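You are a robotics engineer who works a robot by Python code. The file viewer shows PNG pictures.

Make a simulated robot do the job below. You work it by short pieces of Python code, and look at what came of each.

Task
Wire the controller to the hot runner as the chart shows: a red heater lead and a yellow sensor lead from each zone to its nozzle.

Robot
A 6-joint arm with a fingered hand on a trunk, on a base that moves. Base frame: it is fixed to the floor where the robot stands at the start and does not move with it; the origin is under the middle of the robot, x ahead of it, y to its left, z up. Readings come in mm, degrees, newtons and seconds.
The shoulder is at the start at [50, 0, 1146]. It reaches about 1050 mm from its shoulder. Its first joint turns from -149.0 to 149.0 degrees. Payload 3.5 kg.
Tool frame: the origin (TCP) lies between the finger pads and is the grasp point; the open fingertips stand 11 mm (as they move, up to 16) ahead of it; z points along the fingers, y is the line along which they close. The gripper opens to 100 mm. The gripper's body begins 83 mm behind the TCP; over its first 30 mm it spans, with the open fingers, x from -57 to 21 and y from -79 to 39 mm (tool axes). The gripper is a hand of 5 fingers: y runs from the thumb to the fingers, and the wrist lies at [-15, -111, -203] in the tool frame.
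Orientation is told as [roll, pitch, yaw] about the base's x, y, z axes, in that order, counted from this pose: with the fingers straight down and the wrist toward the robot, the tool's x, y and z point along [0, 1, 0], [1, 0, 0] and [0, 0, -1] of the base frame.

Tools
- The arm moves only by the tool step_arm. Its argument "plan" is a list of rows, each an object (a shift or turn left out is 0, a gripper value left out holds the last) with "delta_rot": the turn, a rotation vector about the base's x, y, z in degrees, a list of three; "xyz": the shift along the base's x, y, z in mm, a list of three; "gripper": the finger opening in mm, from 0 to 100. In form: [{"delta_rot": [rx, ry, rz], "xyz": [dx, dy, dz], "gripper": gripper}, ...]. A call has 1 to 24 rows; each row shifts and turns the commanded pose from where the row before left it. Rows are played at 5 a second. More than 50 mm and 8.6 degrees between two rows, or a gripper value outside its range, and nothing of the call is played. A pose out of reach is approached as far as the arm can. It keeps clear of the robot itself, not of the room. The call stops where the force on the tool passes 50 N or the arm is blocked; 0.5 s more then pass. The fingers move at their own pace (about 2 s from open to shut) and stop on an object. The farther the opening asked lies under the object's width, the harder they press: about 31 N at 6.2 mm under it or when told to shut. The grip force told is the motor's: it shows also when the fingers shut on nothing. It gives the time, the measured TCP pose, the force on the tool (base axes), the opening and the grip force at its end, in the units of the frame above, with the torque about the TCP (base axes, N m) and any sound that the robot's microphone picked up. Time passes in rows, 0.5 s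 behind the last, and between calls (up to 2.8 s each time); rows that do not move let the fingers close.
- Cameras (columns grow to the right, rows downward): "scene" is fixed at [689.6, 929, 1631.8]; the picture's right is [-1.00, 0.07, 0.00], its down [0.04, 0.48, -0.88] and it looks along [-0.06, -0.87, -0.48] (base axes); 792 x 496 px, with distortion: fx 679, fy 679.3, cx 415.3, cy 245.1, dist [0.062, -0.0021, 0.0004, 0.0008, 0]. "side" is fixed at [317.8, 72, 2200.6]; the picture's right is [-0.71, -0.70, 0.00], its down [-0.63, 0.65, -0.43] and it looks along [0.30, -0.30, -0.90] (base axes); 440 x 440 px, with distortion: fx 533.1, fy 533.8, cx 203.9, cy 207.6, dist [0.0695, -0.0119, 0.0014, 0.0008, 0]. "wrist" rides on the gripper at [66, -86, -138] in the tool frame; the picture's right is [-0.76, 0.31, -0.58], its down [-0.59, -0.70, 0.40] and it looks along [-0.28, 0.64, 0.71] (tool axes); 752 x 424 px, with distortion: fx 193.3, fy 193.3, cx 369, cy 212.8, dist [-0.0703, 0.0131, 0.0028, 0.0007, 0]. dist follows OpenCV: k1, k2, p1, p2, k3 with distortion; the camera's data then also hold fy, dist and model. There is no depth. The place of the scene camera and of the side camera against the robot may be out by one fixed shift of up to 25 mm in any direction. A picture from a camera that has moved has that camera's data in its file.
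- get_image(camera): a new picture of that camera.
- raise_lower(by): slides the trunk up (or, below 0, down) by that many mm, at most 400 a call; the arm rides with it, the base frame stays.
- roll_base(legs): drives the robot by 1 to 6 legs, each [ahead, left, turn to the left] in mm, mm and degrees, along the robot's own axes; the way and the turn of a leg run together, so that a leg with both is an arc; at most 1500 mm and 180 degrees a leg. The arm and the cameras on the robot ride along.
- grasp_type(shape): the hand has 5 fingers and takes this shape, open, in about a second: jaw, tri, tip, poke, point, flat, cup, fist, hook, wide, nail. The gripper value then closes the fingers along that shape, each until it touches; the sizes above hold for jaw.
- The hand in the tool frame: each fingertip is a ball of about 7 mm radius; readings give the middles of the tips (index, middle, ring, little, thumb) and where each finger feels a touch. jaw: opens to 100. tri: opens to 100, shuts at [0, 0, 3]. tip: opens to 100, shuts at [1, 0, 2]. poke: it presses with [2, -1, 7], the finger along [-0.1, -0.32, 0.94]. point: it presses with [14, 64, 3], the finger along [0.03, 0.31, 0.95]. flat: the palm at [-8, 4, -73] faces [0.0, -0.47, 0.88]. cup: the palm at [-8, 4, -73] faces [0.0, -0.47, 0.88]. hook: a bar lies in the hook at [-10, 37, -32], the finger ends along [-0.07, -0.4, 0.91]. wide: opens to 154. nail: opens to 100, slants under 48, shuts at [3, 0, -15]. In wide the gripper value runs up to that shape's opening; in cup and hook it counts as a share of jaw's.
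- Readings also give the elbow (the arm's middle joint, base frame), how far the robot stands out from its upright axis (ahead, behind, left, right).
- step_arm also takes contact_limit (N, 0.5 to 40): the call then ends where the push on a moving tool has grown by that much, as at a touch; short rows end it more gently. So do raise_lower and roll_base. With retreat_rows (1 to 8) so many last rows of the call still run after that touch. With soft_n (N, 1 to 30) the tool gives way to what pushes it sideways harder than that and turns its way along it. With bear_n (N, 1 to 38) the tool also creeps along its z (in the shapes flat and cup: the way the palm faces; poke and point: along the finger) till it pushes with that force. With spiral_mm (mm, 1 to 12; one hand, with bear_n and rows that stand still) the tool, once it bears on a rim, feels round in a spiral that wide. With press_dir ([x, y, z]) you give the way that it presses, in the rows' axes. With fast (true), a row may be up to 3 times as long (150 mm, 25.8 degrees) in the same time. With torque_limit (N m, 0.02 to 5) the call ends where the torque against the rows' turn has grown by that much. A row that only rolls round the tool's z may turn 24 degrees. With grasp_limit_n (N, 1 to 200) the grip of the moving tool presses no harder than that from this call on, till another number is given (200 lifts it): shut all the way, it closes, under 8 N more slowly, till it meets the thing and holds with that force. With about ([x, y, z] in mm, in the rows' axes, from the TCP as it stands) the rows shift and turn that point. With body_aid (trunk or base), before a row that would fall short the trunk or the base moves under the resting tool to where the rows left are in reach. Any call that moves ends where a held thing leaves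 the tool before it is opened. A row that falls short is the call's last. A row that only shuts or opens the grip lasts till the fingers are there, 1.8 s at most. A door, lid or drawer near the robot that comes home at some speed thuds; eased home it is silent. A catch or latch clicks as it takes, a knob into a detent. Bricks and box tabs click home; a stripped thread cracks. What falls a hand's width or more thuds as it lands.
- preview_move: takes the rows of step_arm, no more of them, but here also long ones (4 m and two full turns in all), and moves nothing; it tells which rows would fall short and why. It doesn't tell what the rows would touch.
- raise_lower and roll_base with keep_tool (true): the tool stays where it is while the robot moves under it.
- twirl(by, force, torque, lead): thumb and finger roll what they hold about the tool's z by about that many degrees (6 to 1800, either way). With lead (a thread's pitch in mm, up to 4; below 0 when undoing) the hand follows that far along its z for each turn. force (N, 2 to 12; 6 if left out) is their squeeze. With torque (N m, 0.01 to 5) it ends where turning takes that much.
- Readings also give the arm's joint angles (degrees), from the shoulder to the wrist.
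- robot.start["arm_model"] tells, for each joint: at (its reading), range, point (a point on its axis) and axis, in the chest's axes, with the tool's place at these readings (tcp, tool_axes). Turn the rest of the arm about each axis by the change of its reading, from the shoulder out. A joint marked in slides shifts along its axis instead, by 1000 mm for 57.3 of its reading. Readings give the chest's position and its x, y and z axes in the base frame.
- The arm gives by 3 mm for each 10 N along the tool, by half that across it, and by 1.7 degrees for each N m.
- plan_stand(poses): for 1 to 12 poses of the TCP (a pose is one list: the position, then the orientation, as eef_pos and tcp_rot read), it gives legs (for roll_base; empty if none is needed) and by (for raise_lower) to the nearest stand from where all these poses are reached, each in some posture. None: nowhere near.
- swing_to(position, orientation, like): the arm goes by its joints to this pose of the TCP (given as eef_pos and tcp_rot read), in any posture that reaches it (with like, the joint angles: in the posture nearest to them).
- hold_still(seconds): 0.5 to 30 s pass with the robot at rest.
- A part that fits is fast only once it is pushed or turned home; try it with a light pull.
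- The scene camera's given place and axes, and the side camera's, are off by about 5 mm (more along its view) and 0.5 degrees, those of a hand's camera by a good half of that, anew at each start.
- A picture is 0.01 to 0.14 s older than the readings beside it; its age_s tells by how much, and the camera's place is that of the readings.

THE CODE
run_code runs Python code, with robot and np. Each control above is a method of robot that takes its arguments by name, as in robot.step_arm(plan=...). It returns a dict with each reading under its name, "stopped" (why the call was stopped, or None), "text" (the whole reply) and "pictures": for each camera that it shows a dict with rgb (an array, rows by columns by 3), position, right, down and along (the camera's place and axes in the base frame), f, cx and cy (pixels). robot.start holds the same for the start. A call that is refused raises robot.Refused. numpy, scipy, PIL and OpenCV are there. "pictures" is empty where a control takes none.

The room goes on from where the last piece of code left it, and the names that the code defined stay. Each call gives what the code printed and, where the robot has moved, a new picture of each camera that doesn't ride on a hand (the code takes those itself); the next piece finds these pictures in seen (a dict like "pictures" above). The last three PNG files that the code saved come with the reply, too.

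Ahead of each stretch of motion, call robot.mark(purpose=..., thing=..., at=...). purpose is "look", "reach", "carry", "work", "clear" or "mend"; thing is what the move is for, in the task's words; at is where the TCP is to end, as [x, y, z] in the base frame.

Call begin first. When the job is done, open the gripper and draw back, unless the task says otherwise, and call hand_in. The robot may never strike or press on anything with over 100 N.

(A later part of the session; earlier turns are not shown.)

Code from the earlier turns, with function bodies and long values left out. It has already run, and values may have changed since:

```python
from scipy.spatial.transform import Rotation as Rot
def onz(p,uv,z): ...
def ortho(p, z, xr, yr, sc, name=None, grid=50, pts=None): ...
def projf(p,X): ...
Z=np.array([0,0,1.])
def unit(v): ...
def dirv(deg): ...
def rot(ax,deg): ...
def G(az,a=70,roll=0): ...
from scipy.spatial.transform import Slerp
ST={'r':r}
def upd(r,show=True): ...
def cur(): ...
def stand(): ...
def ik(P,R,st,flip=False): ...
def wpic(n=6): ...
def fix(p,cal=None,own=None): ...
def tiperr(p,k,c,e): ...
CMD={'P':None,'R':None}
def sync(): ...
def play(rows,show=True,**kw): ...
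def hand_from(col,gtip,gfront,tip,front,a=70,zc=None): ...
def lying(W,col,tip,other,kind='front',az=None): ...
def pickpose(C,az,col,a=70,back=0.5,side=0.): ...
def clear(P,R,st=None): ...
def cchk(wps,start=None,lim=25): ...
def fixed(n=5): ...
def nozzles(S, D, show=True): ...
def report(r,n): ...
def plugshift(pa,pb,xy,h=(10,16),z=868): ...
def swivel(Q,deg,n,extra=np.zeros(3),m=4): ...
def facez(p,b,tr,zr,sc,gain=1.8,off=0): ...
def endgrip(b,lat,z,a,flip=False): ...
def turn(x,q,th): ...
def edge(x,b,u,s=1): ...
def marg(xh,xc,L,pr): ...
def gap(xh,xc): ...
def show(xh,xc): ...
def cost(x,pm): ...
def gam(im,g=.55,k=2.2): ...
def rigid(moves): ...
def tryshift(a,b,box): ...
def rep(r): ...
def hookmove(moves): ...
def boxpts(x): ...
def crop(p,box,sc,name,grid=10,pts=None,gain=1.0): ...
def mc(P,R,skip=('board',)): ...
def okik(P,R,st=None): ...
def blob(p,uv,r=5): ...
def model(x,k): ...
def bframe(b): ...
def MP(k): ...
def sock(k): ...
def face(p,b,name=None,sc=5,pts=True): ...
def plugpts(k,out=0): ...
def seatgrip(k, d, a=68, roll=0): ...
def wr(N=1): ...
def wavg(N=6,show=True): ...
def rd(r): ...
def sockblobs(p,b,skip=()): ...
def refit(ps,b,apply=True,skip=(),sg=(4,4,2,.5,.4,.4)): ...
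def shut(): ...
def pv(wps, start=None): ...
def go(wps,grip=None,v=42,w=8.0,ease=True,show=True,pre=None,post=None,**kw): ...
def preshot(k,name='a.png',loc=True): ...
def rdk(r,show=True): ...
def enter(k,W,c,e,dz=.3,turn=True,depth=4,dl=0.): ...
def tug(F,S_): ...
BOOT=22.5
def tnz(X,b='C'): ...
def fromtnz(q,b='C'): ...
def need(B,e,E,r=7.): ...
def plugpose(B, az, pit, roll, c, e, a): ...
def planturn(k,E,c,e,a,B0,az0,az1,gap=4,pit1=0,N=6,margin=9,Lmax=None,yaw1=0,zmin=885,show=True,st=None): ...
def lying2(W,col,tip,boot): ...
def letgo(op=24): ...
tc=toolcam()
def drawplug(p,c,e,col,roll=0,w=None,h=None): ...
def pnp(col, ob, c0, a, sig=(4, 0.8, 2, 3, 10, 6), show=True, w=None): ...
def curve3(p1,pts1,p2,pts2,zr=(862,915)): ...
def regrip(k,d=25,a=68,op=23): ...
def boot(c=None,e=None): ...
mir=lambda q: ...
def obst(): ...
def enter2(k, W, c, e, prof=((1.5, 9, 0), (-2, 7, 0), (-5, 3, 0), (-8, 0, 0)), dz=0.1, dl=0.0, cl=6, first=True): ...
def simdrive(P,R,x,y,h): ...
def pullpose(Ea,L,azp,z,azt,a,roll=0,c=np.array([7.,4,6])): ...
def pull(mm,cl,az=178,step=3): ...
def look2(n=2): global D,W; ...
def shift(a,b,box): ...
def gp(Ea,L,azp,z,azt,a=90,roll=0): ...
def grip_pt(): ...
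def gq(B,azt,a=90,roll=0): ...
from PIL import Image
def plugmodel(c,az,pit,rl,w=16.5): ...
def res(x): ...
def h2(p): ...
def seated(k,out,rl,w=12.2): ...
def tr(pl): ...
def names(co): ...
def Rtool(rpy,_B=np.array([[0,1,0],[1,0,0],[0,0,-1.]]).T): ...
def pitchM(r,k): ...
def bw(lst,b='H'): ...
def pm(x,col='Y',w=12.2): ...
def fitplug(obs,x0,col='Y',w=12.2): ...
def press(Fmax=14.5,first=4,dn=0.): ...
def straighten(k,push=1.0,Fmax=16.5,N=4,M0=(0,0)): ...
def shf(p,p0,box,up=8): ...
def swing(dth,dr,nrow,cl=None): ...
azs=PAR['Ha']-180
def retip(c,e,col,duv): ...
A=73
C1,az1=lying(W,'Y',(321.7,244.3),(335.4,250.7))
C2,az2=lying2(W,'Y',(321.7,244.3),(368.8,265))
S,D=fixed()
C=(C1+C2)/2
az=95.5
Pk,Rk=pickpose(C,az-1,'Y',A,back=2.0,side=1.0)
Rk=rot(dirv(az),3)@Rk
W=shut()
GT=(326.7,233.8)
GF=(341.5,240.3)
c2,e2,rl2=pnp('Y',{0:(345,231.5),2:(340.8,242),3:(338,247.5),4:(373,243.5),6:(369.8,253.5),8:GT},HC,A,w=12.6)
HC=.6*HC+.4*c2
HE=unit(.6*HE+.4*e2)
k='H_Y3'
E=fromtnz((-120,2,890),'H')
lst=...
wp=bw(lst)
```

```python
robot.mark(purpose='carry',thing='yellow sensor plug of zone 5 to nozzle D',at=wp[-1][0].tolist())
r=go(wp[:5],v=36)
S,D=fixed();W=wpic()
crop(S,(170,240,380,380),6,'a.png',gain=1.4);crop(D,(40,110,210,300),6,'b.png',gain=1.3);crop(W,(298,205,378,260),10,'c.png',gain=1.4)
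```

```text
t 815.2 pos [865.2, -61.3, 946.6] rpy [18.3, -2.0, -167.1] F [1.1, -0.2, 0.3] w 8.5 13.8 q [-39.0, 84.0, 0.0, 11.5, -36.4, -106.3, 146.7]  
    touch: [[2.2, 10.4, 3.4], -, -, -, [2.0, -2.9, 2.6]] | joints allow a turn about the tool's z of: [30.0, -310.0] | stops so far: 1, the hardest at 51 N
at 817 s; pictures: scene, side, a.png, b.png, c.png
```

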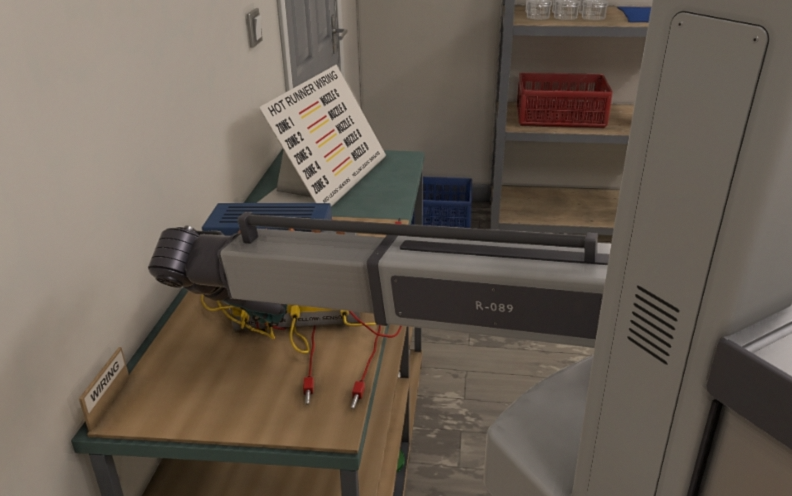

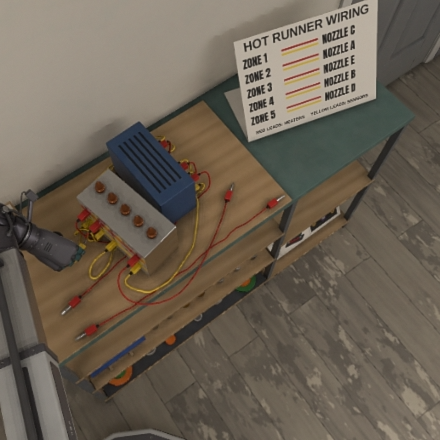

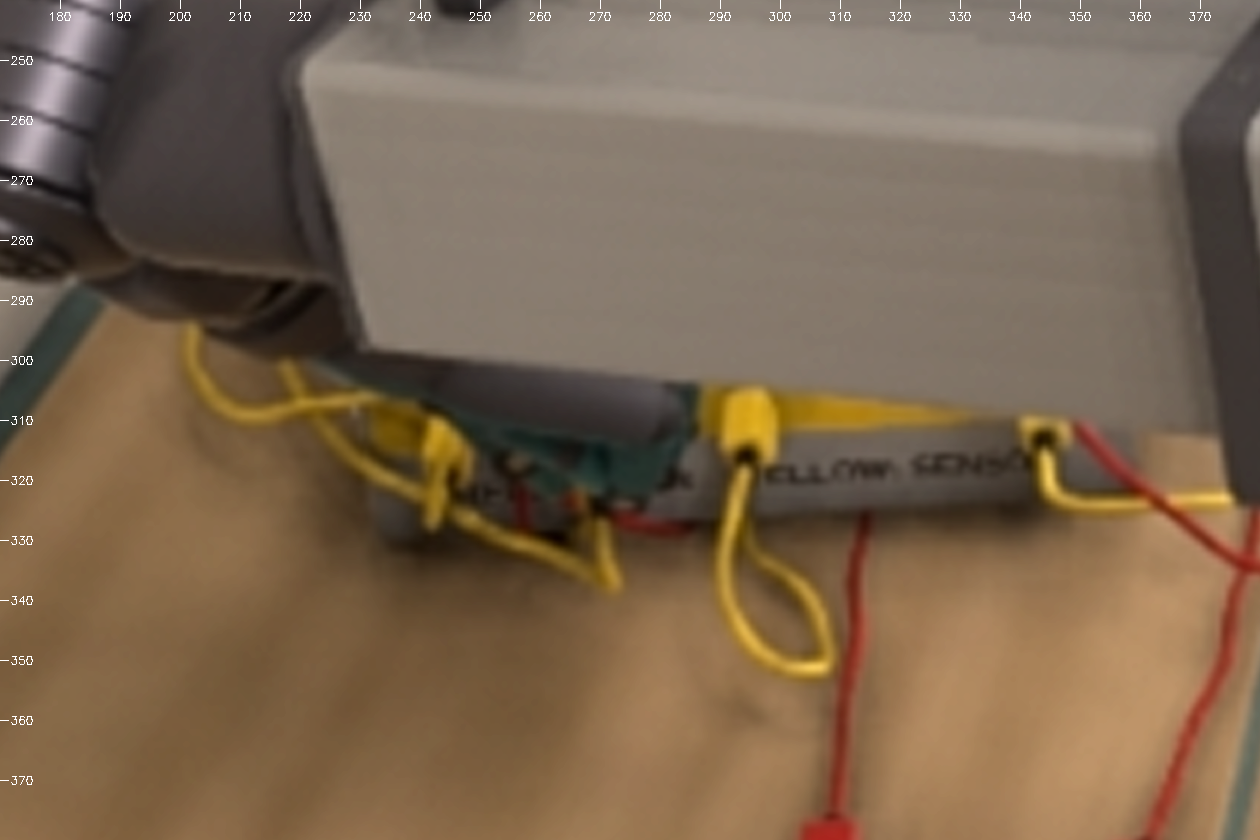

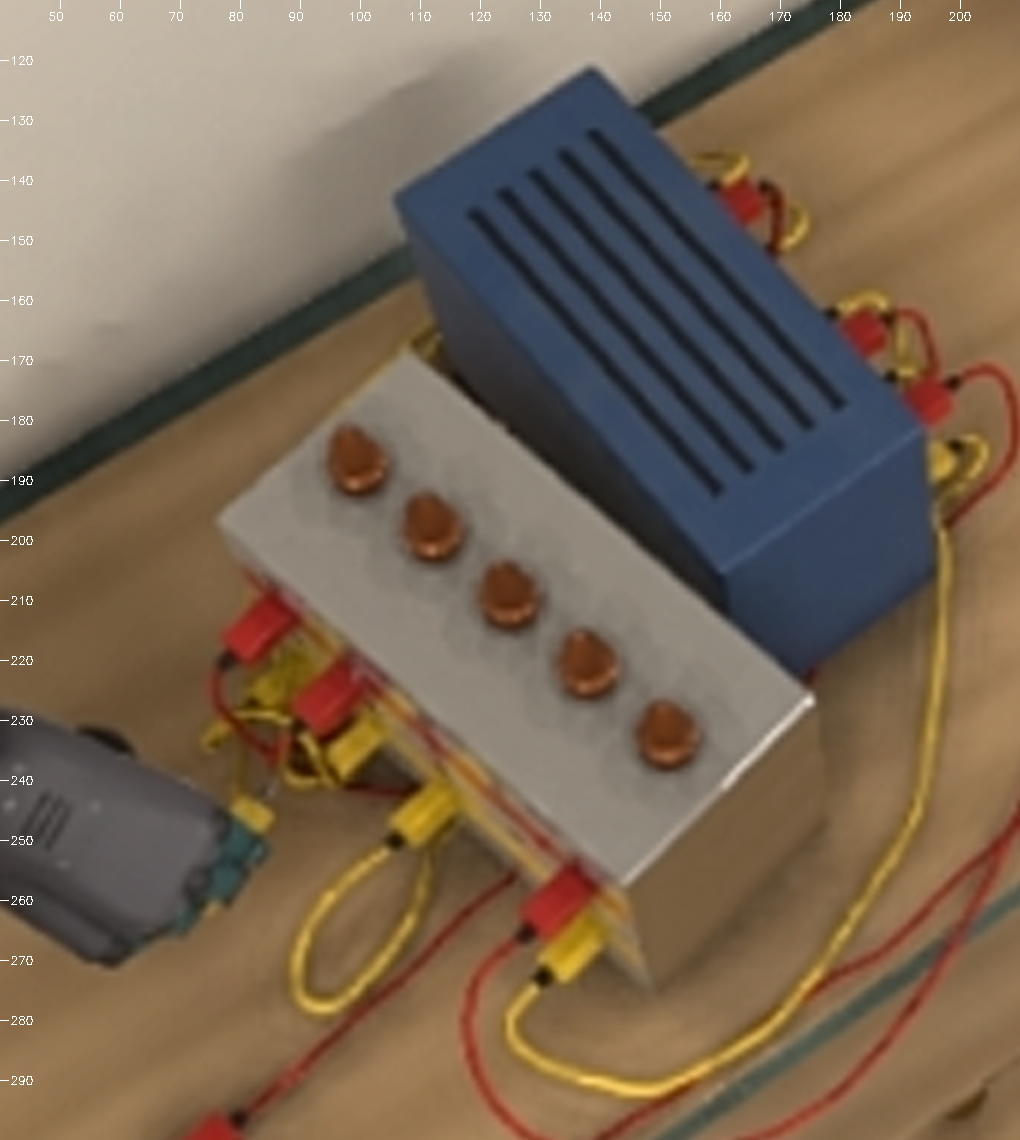

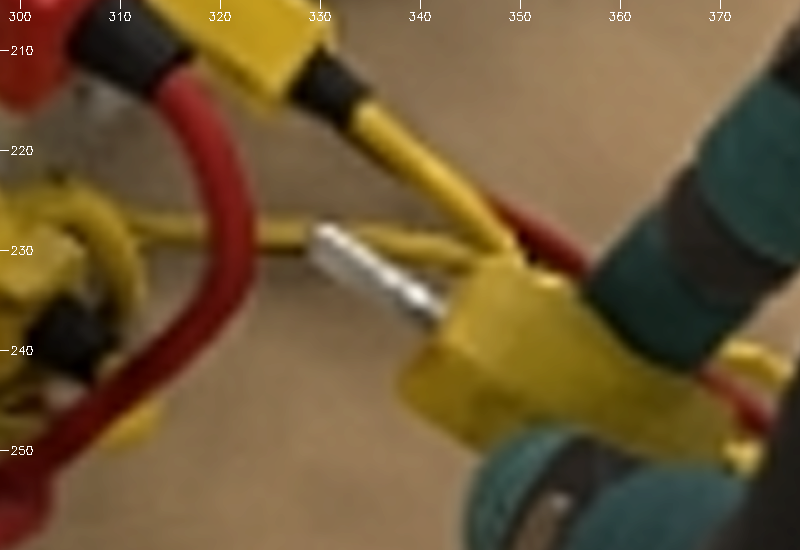

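```python
r=upd(robot.hold_still(seconds=0.5));print(r['fingertips'],r['moment'])
W=wpic()
o1=crop(ST['gp'],(315,215,385,265),10,None,gain=1.4);o2=crop(W,(315,215,385,265),10,None,gain=1.8)
Image.fromarray(np.hstack([o1,o2])).save('a.png')
crop(W,(240,150,460,320),6,'b.png',gain=1.7)
```

```text
t 817.6 pos [865.3, -61.2, 946.7] rpy [18.3, -2.0, -167.0] F [0.8, 0.1, 0.1] w 12.2 13.8 q [-39.0, 84.0, 0.0, 11.5, -36.4, -106.3, 146.6]  
    mean force: [0.03, -0.19, -0.07] | touch: [[0.9, 9.2, 3.6], -, -, -, [0.8, -3.2, 2.6]] | stops so far: 1, the hardest at 51 N
[[-0.2, 12.8, 3.2], [-8.4, -14.9, -48.9], [-22.8, -18.9, -55.7], [-31.5, -17.4, -63.9], [0.5, -8.6, 4.1]] [0.02, -0.05, 0.02]
at 818 s; pictures: scene, side, a.png, b.png
```

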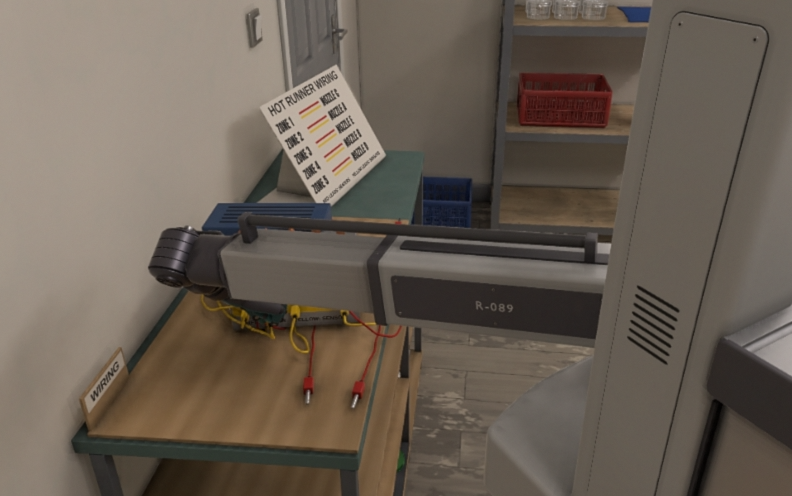

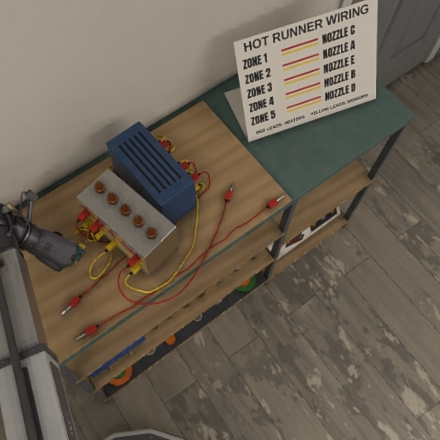

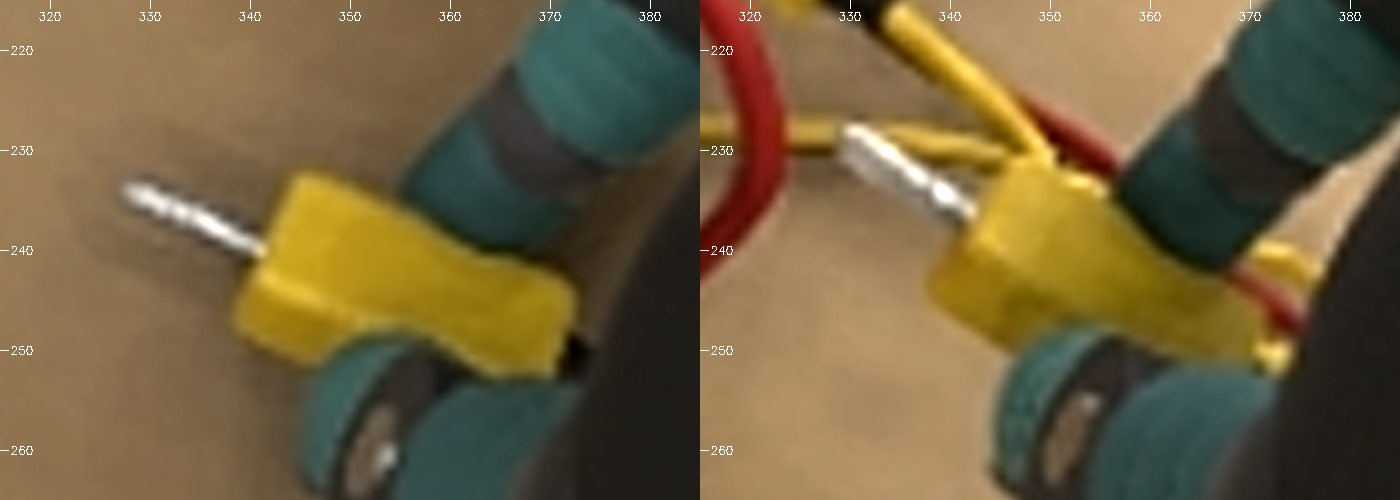

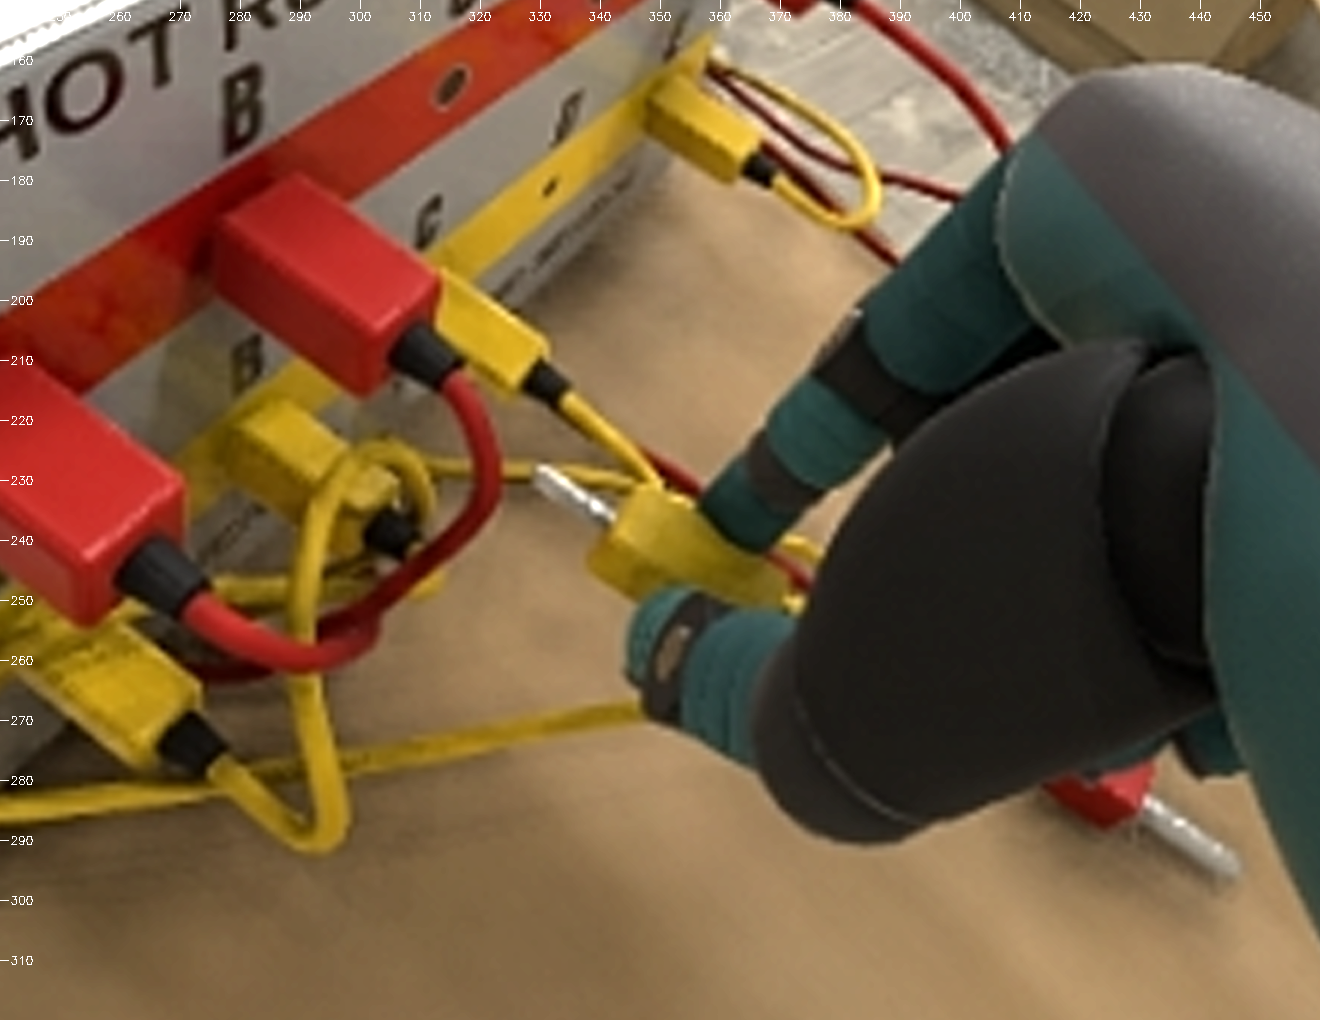

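```python
crop(W,(320,218,380,260),20,'a.png',gain=1.9,grid=5)
c3,e3,rl3=pnp('Y',{0:(347,229.8),2:(341.8,238.3),3:(337.4,244),4:(372,246.5),8:(329.3,228.4),9:(341.6,236.8)},HC,A,sig=(4,1.0,3,6,25,15),w=12.6)
crop(W,(320,218,380,260),20,'b.png',gain=1.9,grid=5,pts=list(projf(tc,drawplug(None,c3,e3,'Y',rl3,12.6))))
```

```text
fwd,lat,up,yaw,pitch,roll [ 0.7  1.  -1.6  5.6  7.2  6.5] sd [0.2 0.8 1.3 1.9 3.  3.9] res [ 1.  -1.1 -0.3  0.4 -1.7  1.6  0.9 -0.1 -0.3 -0.5  0.5  0.4] c [2.7 2.3 6.5] tip [30.2  5.  11.3]
at 818 s; pictures: a.png, b.png
```

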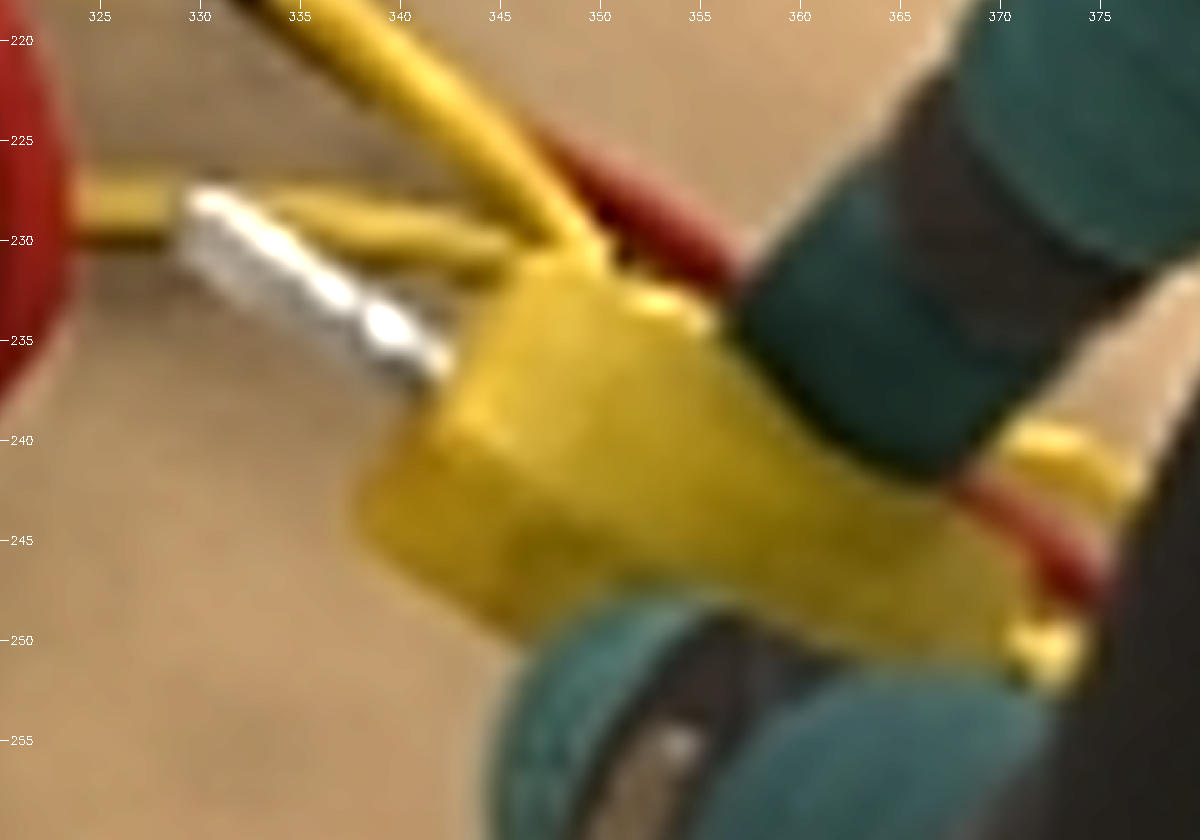

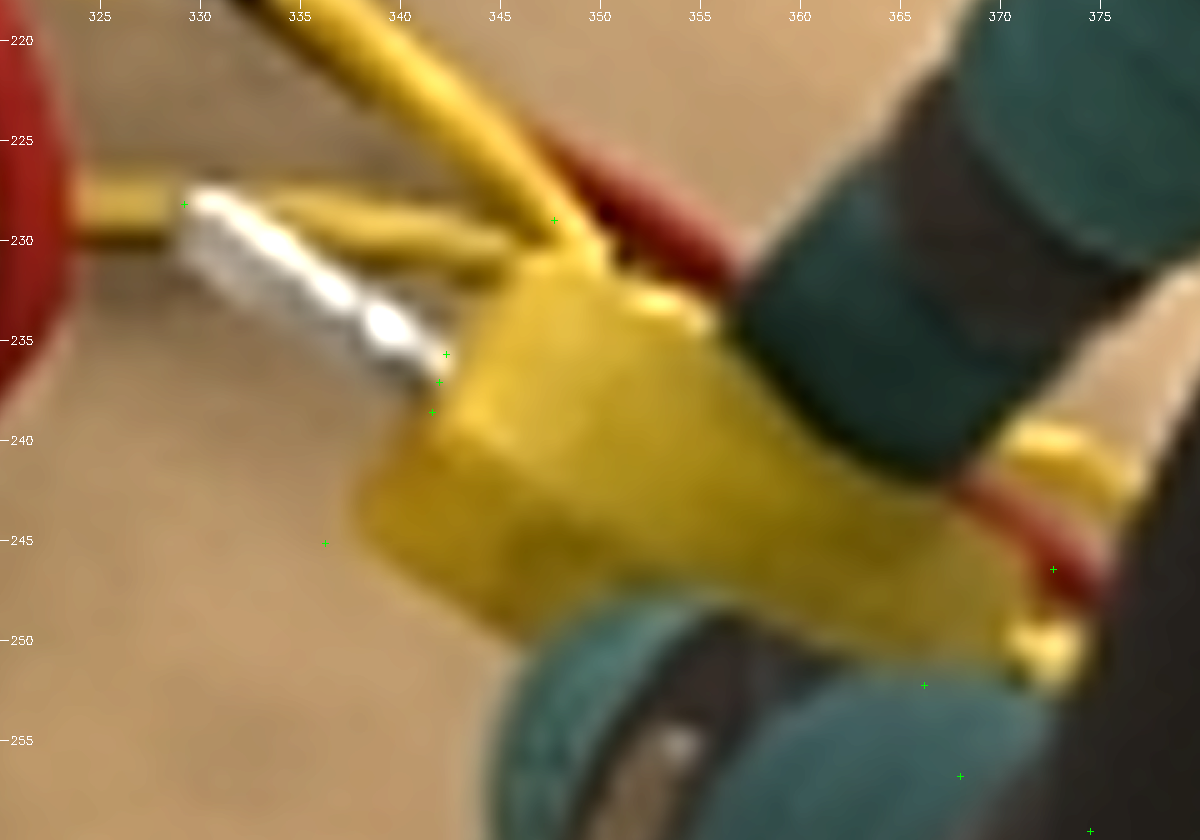

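```python
Cs=fromtnz((-44,100,867.5),'H');azp=-96
Bs=Cs-dirv(azp)*BOOT
P1,R1_,_=plugpose(Bs+Z*14,azp,1,-1,c3,e3,A)
P0,R0=cur()
wp=[((P0+P1)/2+Z*6+sock(k)[1]*4,Slerp([0,1],Rot.from_matrix([R0,R1_]))(.6).as_matrix()),(P1,R1_)]
cchk(wp)
robot.mark(purpose='mend',thing='yellow sensor plug of zone 5, slipping in the pinch',at=(P1-Z*16).tolist())
r=go(wp,v=22,w=5)
W=wpic();crop(W,(260,170,440,320),7,'a.png',gain=1.7)
S,D=fixed();crop(S,(170,270,340,390),7,'b.png',gain=1.4)
```

```text
rows 4 ok min [ -39.1   80.5  682.2  -36.4 -111.4  146.6] max [ -37.7   83.9  723.6  -24.3 -106.6  157. ]
clearance {}
t 819.0 pos [874.1, -41.3, 888.1] rpy [10.8, -0.6, 179.6] F [0.3, -0.5, 0.5] w 12.2 13.9 q [-37.5, 80.4, 0.0, 13.9, -24.3, -111.0, 157.1]  
    touch: [[0.8, 9.6, 3.1], -, -, -, [0.7, -3.9, 3.2]] | joints allow a turn about the tool's z of: [10.0, -320.0] | stops so far: 1, the hardest at 51 N
at 819 s; pictures: scene, side, a.png, b.png
```

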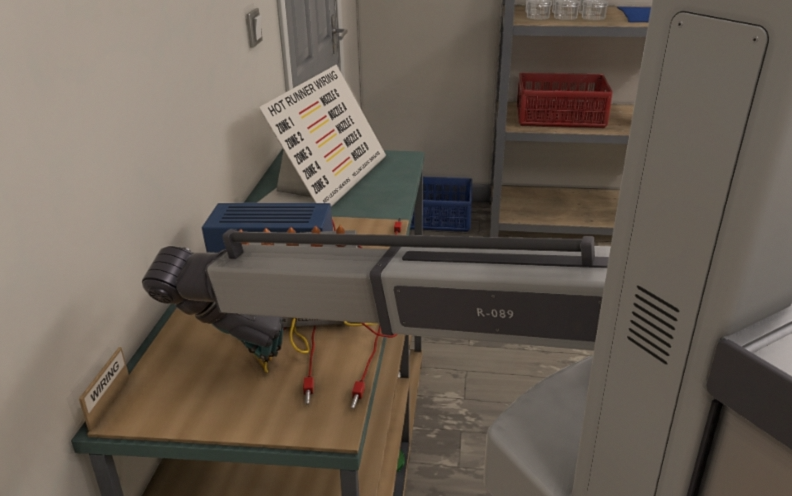

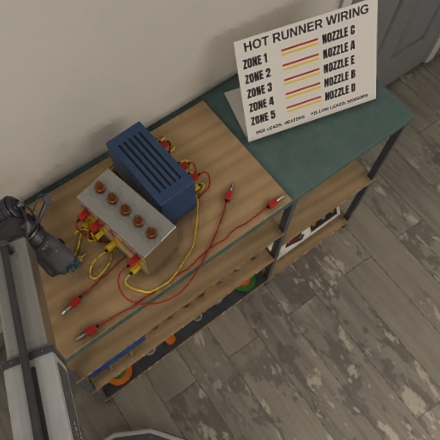

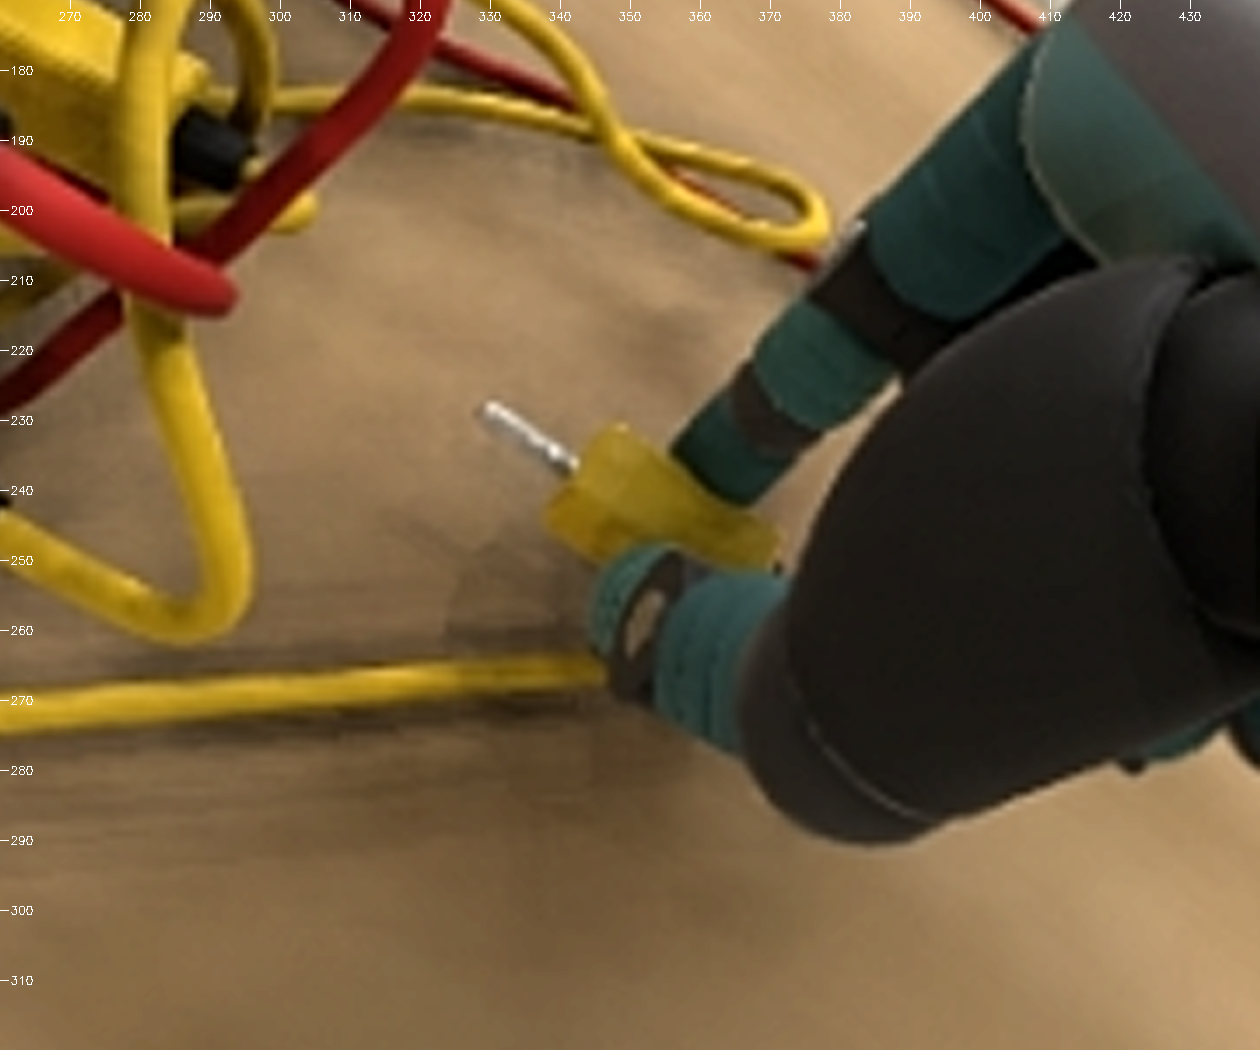

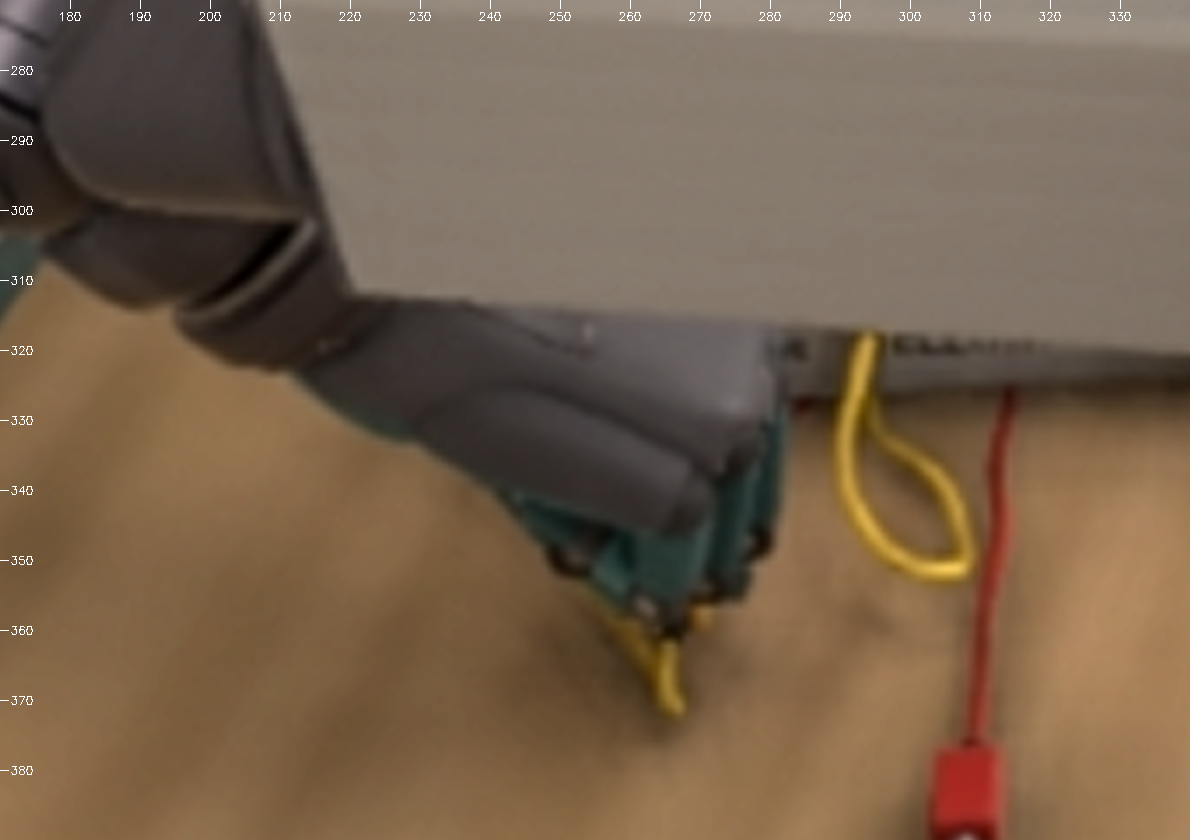

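```python
print(tnz(onz(fix(W),[(260,273)],862)[0],'H'),tnz(onz(fix(W),[(345,265.5)],862)[0],'H'),tnz(cur()[0],'H'))
tH=np.cross(Z,sock(k)[1]);nH=sock(k)[1]
P2=CMD['P']+tH*10+nH*4;P2[2]=872.5;R2_=G(-91,77,-1.5)
r=go([(CMD['P']+tH*7+nH*3-Z*7,R2_),(P2,R2_)],v=5,w=3,ease=False,contact_limit=6)
print(r['fingertips'])
W=wpic();crop(W,(300,205,400,290),12,'a.png',gain=1.7)
S,D=fixed();crop(S,(220,320,320,390),10,'b.png',gain=1.4)
```

```text
[-92.4  39.1 862. ] [-55.2 101.3 862. ] [-46.8 103.6 888.1]
t 820.7 pos [862.7, -37.3, 872.4] rpy [12.9, -1.3, 179.3] F [0.3, -2.8, 2.6] w 5.7 30.9 q [-37.9, 78.8, 0.0, 13.5, -25.7, -109.9, 159.0]  
    touch: [[0.8, 8.7, 2.9], -, -, -, [1.6, -4.3, 3.5]] | joints allow a turn about the tool's z of: [10.0, -320.0] | stops so far: 1, the hardest at 51 N
[[-0.2, 12.8, 3.2], [-8.4, -14.9, -48.9], [-22.8, -18.9, -55.7], [-31.5, -17.4, -63.9], [1.9, -7.7, 2.3]]
at 821 s; pictures: scene, side, a.png, b.png
```

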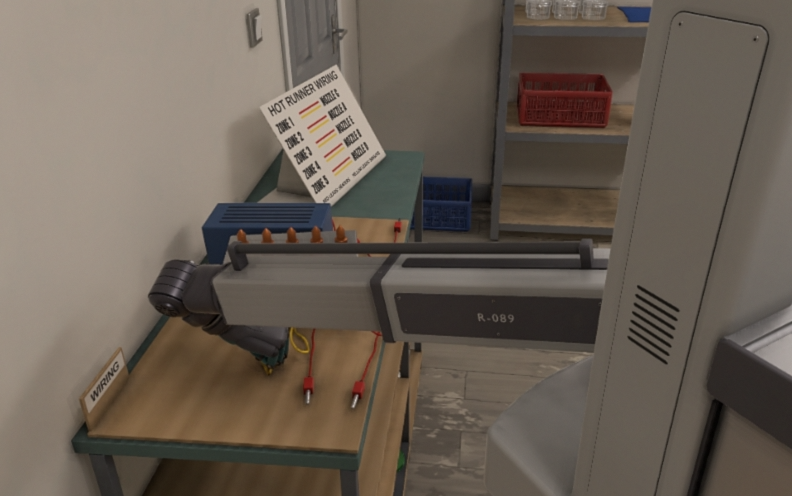

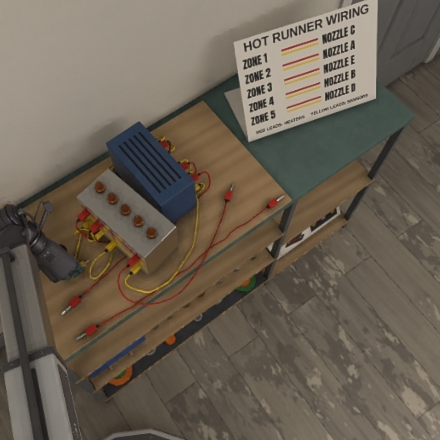

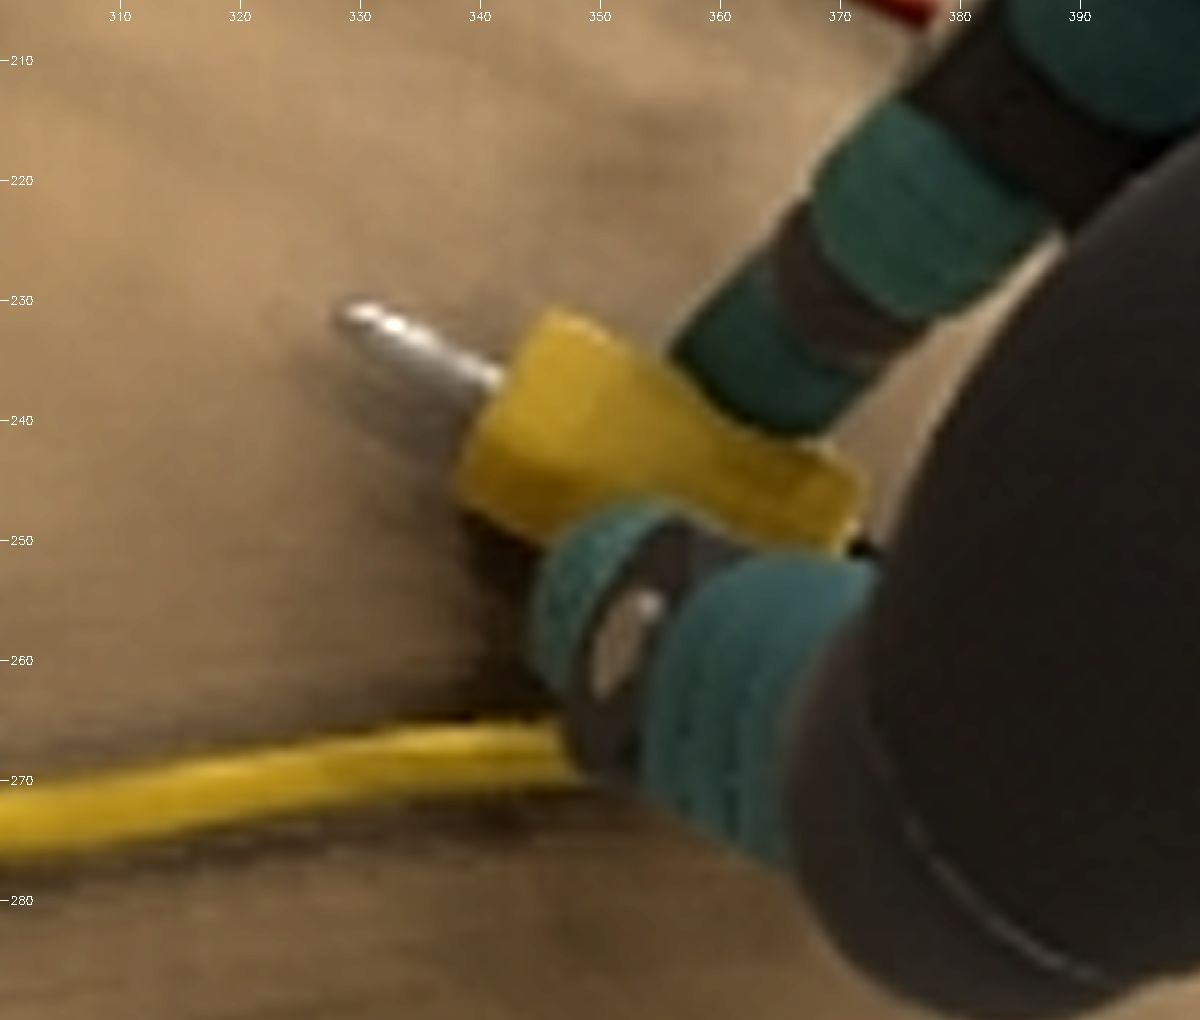

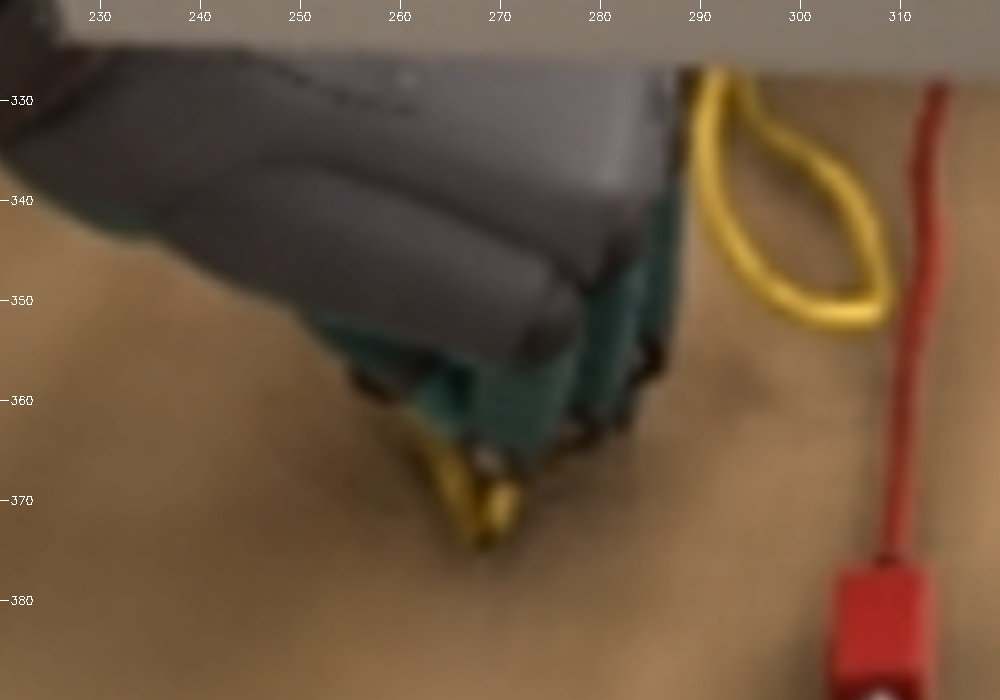

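```python
P,R=cur();ft=np.array(ST['r']['fingertips'])
print('index',tnz(P+R@ft[0],'H'),'thumb',tnz(P+R@ft[4],'H'))
for uv in ((300,273.5),(325,269.3),(346,267.5)): print(tnz(onz(fix(W),[uv],861.8)[0],'H'))
lying(W,'Y',(327.8,230.8),(341.8,237.8))
print(tnz(onz(fix(S),[(267.5,374)],861.8)[0],'H'),tnz(onz(fix(S),[(261.5,362)],861.8)[0],'H'))
```

```text
index [-22.7 108.1 869.5] thumb [-43.1 105.3 870.4]
[-73.8  69.6 861.8]
[-62.5  86.2 861.8]
[-53.4 102.3 861.8]
plug [859.4 -43.3 867.5] az -88.9 len 14.1
[-43.5 130.8 861.8] [-56.7  97.  861.8]
at 821 s; pictures: none, as the robot has not moved
```

```python
Rn=G(-90.5,74,-2.5);dr=np.degrees(Rot.from_matrix(Rn@CMD['R'].T).as_rotvec())
dz=CMD['P'][2]-868.0
r=play([{'xyz':[0,0,-dz/3],'delta_rot':(dr/3).tolist()}]*3+[{}],grasp_limit_n=4,contact_limit=14);print(r['fingertips'])
r=play([{'gripper':0},{}],grasp_limit_n=200);print(r['fingertips'])
P,R=cur();ft=np.array(ST['r']['fingertips'])
print('index',tnz(P+R@ft[0],'H'),'thumb',tnz(P+R@ft[4],'H'),CMD['P'])
W=wpic();ST['gp']=W;ST['gcmd']=P.copy();crop(W,(298,205,378,260),14,'a.png',gain=1.8)
```

```text
t 822.0 pos [861.8, -37.5, 870.8] rpy [16.2, -2.5, 179.5] F [0.4, -1.2, 9.1] w 7.5 4.3 q [-39.0, 78.2, 0.0, 13.5, -28.4, -109.9, 160.6]  
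    touch: [[1.1, 9.6, 3.4], -, -, -, [-0.3, -5.4, 6.7]] | joints allow a turn about the tool's z of: [10.0, -320.0] | stops so far: 1, the hardest at 51 N
[[1.0, 14.0, 2.8], [-8.1, -14.7, -48.5], [-23.0, -18.9, -55.2], [-31.0, -17.2, -61.8], [2.2, -8.5, 2.9]]
t 823.0 pos [863.7, -36.3, 870.9] rpy [16.3, -2.5, 179.5] F [3.2, -1.7, 9.1] w 5.6 31.1 q [-39.0, 78.2, 0.0, 13.5, -28.4, -109.8, 160.7]  
    mean force: [2.26, -1.1, 8.71] | touch: [[1.0, 9.0, 2.8], -, -, -, [1.0, -4.5, 3.0]] | joints allow a turn about the tool's z of: [10.0, -320.0] | stops so far: 1, the hardest at 51 N
[[1.0, 14.0, 2.8], [-8.1, -14.7, -48.5], [-21.9, -19.5, -55.3], [-31.0, -17.2, -61.8], [2.2, -7.5, 2.8]]
index [-22.5 107.9 869.1] thumb [-43.9 105.7 868.5] [863.8 -37.6 868. ]
at 824 s; pictures: scene, side, a.png
```

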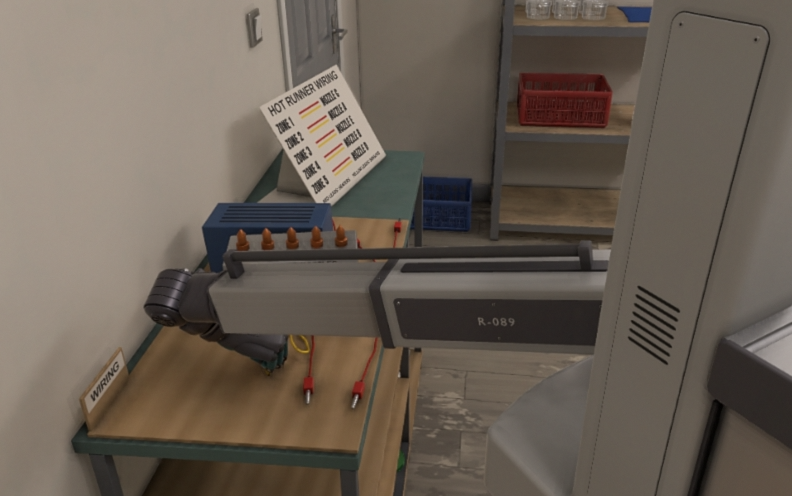

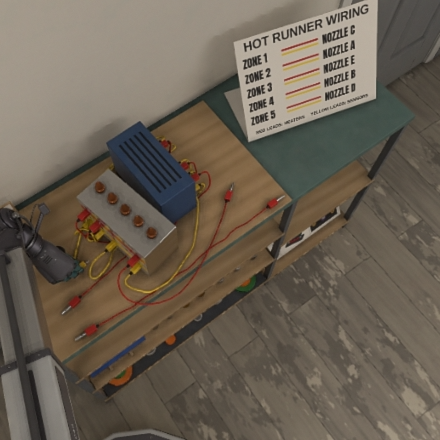

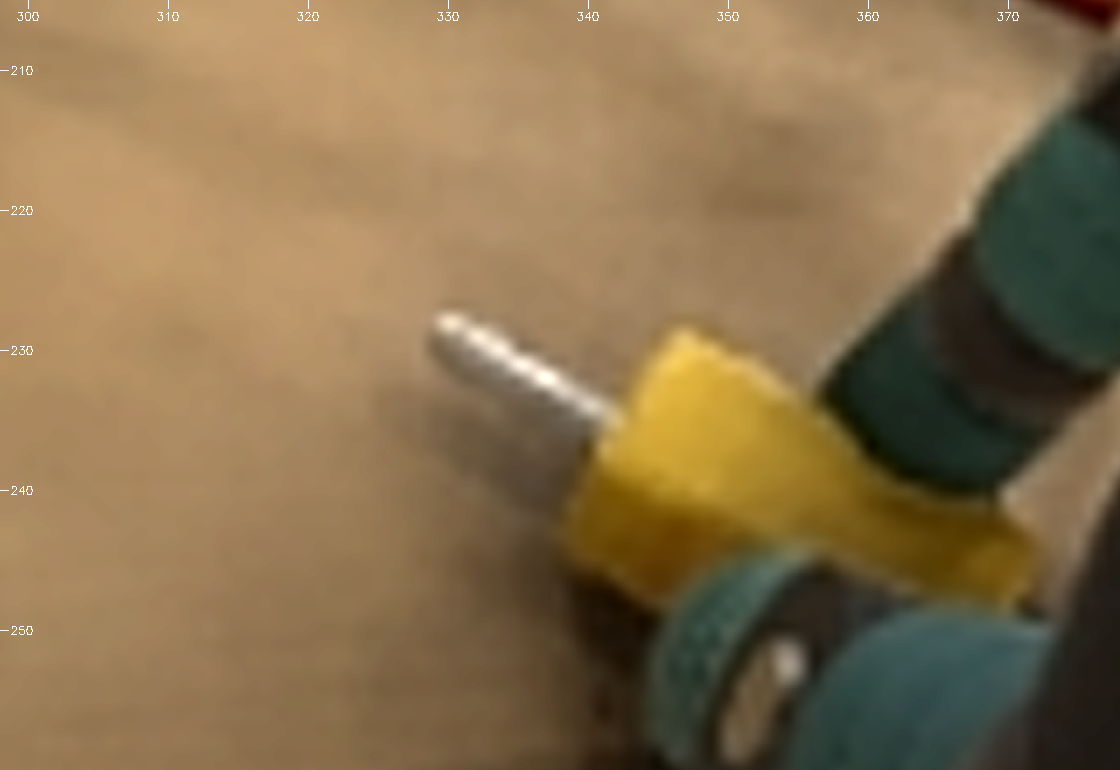

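```python
A=74;GT=(328.7,228.5);GF=(342,235.9)
HC,HE=hand_from('Y',GT,GF,GT,GF,A);print(HC,HE,HC+HE*28)
c2,e2,rl2=pnp('Y',{0:(346.8,228),2:(341,238),3:(337.5,244),4:(373,244),8:GT,9:GF},HC,A,w=12.6)
HC=.6*HC+.4*c2;HE=unit(.6*HE+.4*e2);print(HC,HE,tnz(boot(),'H'))
lst=[((-28,118,895),-91,0,-3),((-8,100,924),-90,0,-4),((24,78,926),-89,0,-5),((45.3,58,908.5),azs,0,-5)]
wp=bw(lst)
for (q_,az_,pit,rl_),(P,R) in zip(lst,wp):
    B=fromtnz(q_,'H');d=R@HE;cl=clear(P,R)
    print(q_,az_,'need %.0f'%need(B,d,E),'tip',tnz(B+d*50.5,'H').round(),{j:(round(v[0]),v[1]) for j,v in cl.items() if v[0]<25},ik(P,R,stand()).round())
cchk(wp)
```

```text
c0 [3.3 4.1 5.1] len 13.8 finger mid y 3.25
fwd,lat,up,yaw,pitch [-0.2  0.2  0.   1.9  0.2] res [-0.3  0.   0.5  0.1] c [3.4 4.  4.5] tip [30.3  4.9 12.1]
[3.4 4.  4.5] [1.  0.  0.3] [30.3  4.9 12.1]
fwd,lat,up,yaw,pitch,roll [ 0.1 -0.1 -1.5  2.7  2.7  1.1] sd [0.2 0.6 1.1 1.6 2.6 3.3] res [ 0.4 -0.2 -0.   0.6 -0.6  0.6  0.6 -0.7 -0.1 -0.5  0.   0.4] c [3.1 3.9 5.9] tip [30.3  5.3 12.3]
[3.3 4.  5. ] [1.  0.  0.3] [-34.2 127.  866.5]
(-28, 118, 895) -91 need 160 tip [-25.  68. 895.] {} [ -38.   80.  710.  -29. -112.  156.]
(-8, 100, 924) -90 need 163 tip [ -6.  50. 924.] {} [ -36.   83.  697.  -32. -113.  152.]
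(24, 78, 926) -89 need 175 tip [ 25.  28. 926.] {'H_Y2': (24, 'thumb'), 'H_R1': (22, 'thumb')} [ -34.   82.  681.  -34. -111.  149.]
(45.3, 58, 908.5) -87.8478650069033 need 182 tip [ 45.   7. 908.] {'H_Y4': (20, 'pip'), 'H_Y2': (0, 'thumb'), 'H_R1': (25, 'thumb'), 'H_R4': (7, 'pip')} [ -31.   81.  674.  -35. -108.  147.]
rows 5 ok min [ -39.    78.   673.9  -35.1 -112.6  146.5] max [ -31.4   82.4  717.4  -28.2 -108.2  160.6]
clearance {'board': (11, 'thumb', 0), 'H_Y2': (0, 'thumb', 5), 'H_R1': (22, 'thumb', 4), 'H_R4': (7, 'pip', 5), 'H_Y4': (20, 'pip', 5)}
at 824 s; pictures: none, as the robot has not moved
```

```python
lst=[((-32,122,902),-90,1,-3),((-12,102,938),-88,2,-3),((24,78,935),-88,1,-4),((45.3,58,908.5),azs,0,-5)]
wp=bw(lst);assert cchk(wp)
robot.mark(purpose='carry',thing='yellow sensor plug of zone 5 to nozzle D',at=wp[-1][0].tolist())
sync()
r=go(wp[:1],v=20,ease=False,show=False)
r=go(wp[1:],v=25,contact_limit=5)
W=preshot(k);tiperr(W,k,HC,HE);print(tnz(boot(),'H'))
S,D=fixed();crop(D,(60,110,210,300),6,'b.png',gain=1.4)
```

```text
rows 5 ok min [ -39.1   78.   672.   -35.1 -112.2  146.5] max [ -31.4   83.4  717.4  -28.2 -108.2  160.6]
clearance {'board': (11, 'thumb', 0), 'H_Y2': (0, 'thumb', 5), 'H_R1': (24, 'thumb', 4), 'H_R4': (7, 'pip', 5), 'H_Y4': (20, 'pip', 5)}
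t 830.4 pos [790.5, -108.0, 909.1] rpy [14.3, -5.0, -175.8] F [2.9, 0.4, 0.9] w 3.8 31.1 q [-31.3, 80.6, 0.0, 11.2, -34.9, -108.2, 146.6]  
    touch: [[1.9, 11.2, 3.1], -, -, -, [5.0, -1.8, 3.2]] | joints allow a turn about the tool's z of: [30.0, -310.0] | stops so far: 1, the hardest at 51 N
own [0.67, 0.82, 0.26, -0.02, -0.13, 0.02] corr 0.78
[[0.9, 12.7, 3.2], [-7.1, -16.5, -48.9], [-22.5, -19.0, -55.6], [-31.6, -16.4, -62.1], [7.2, -5.4, 2.9]]
H_Y3 tip: right -2.07 up -1.29 gap 5.40 | axis right 0.3 up -0.1 deg
[ 43.3  58.  905.5]
at 831 s; pictures: scene, side, a.png, b.png
```

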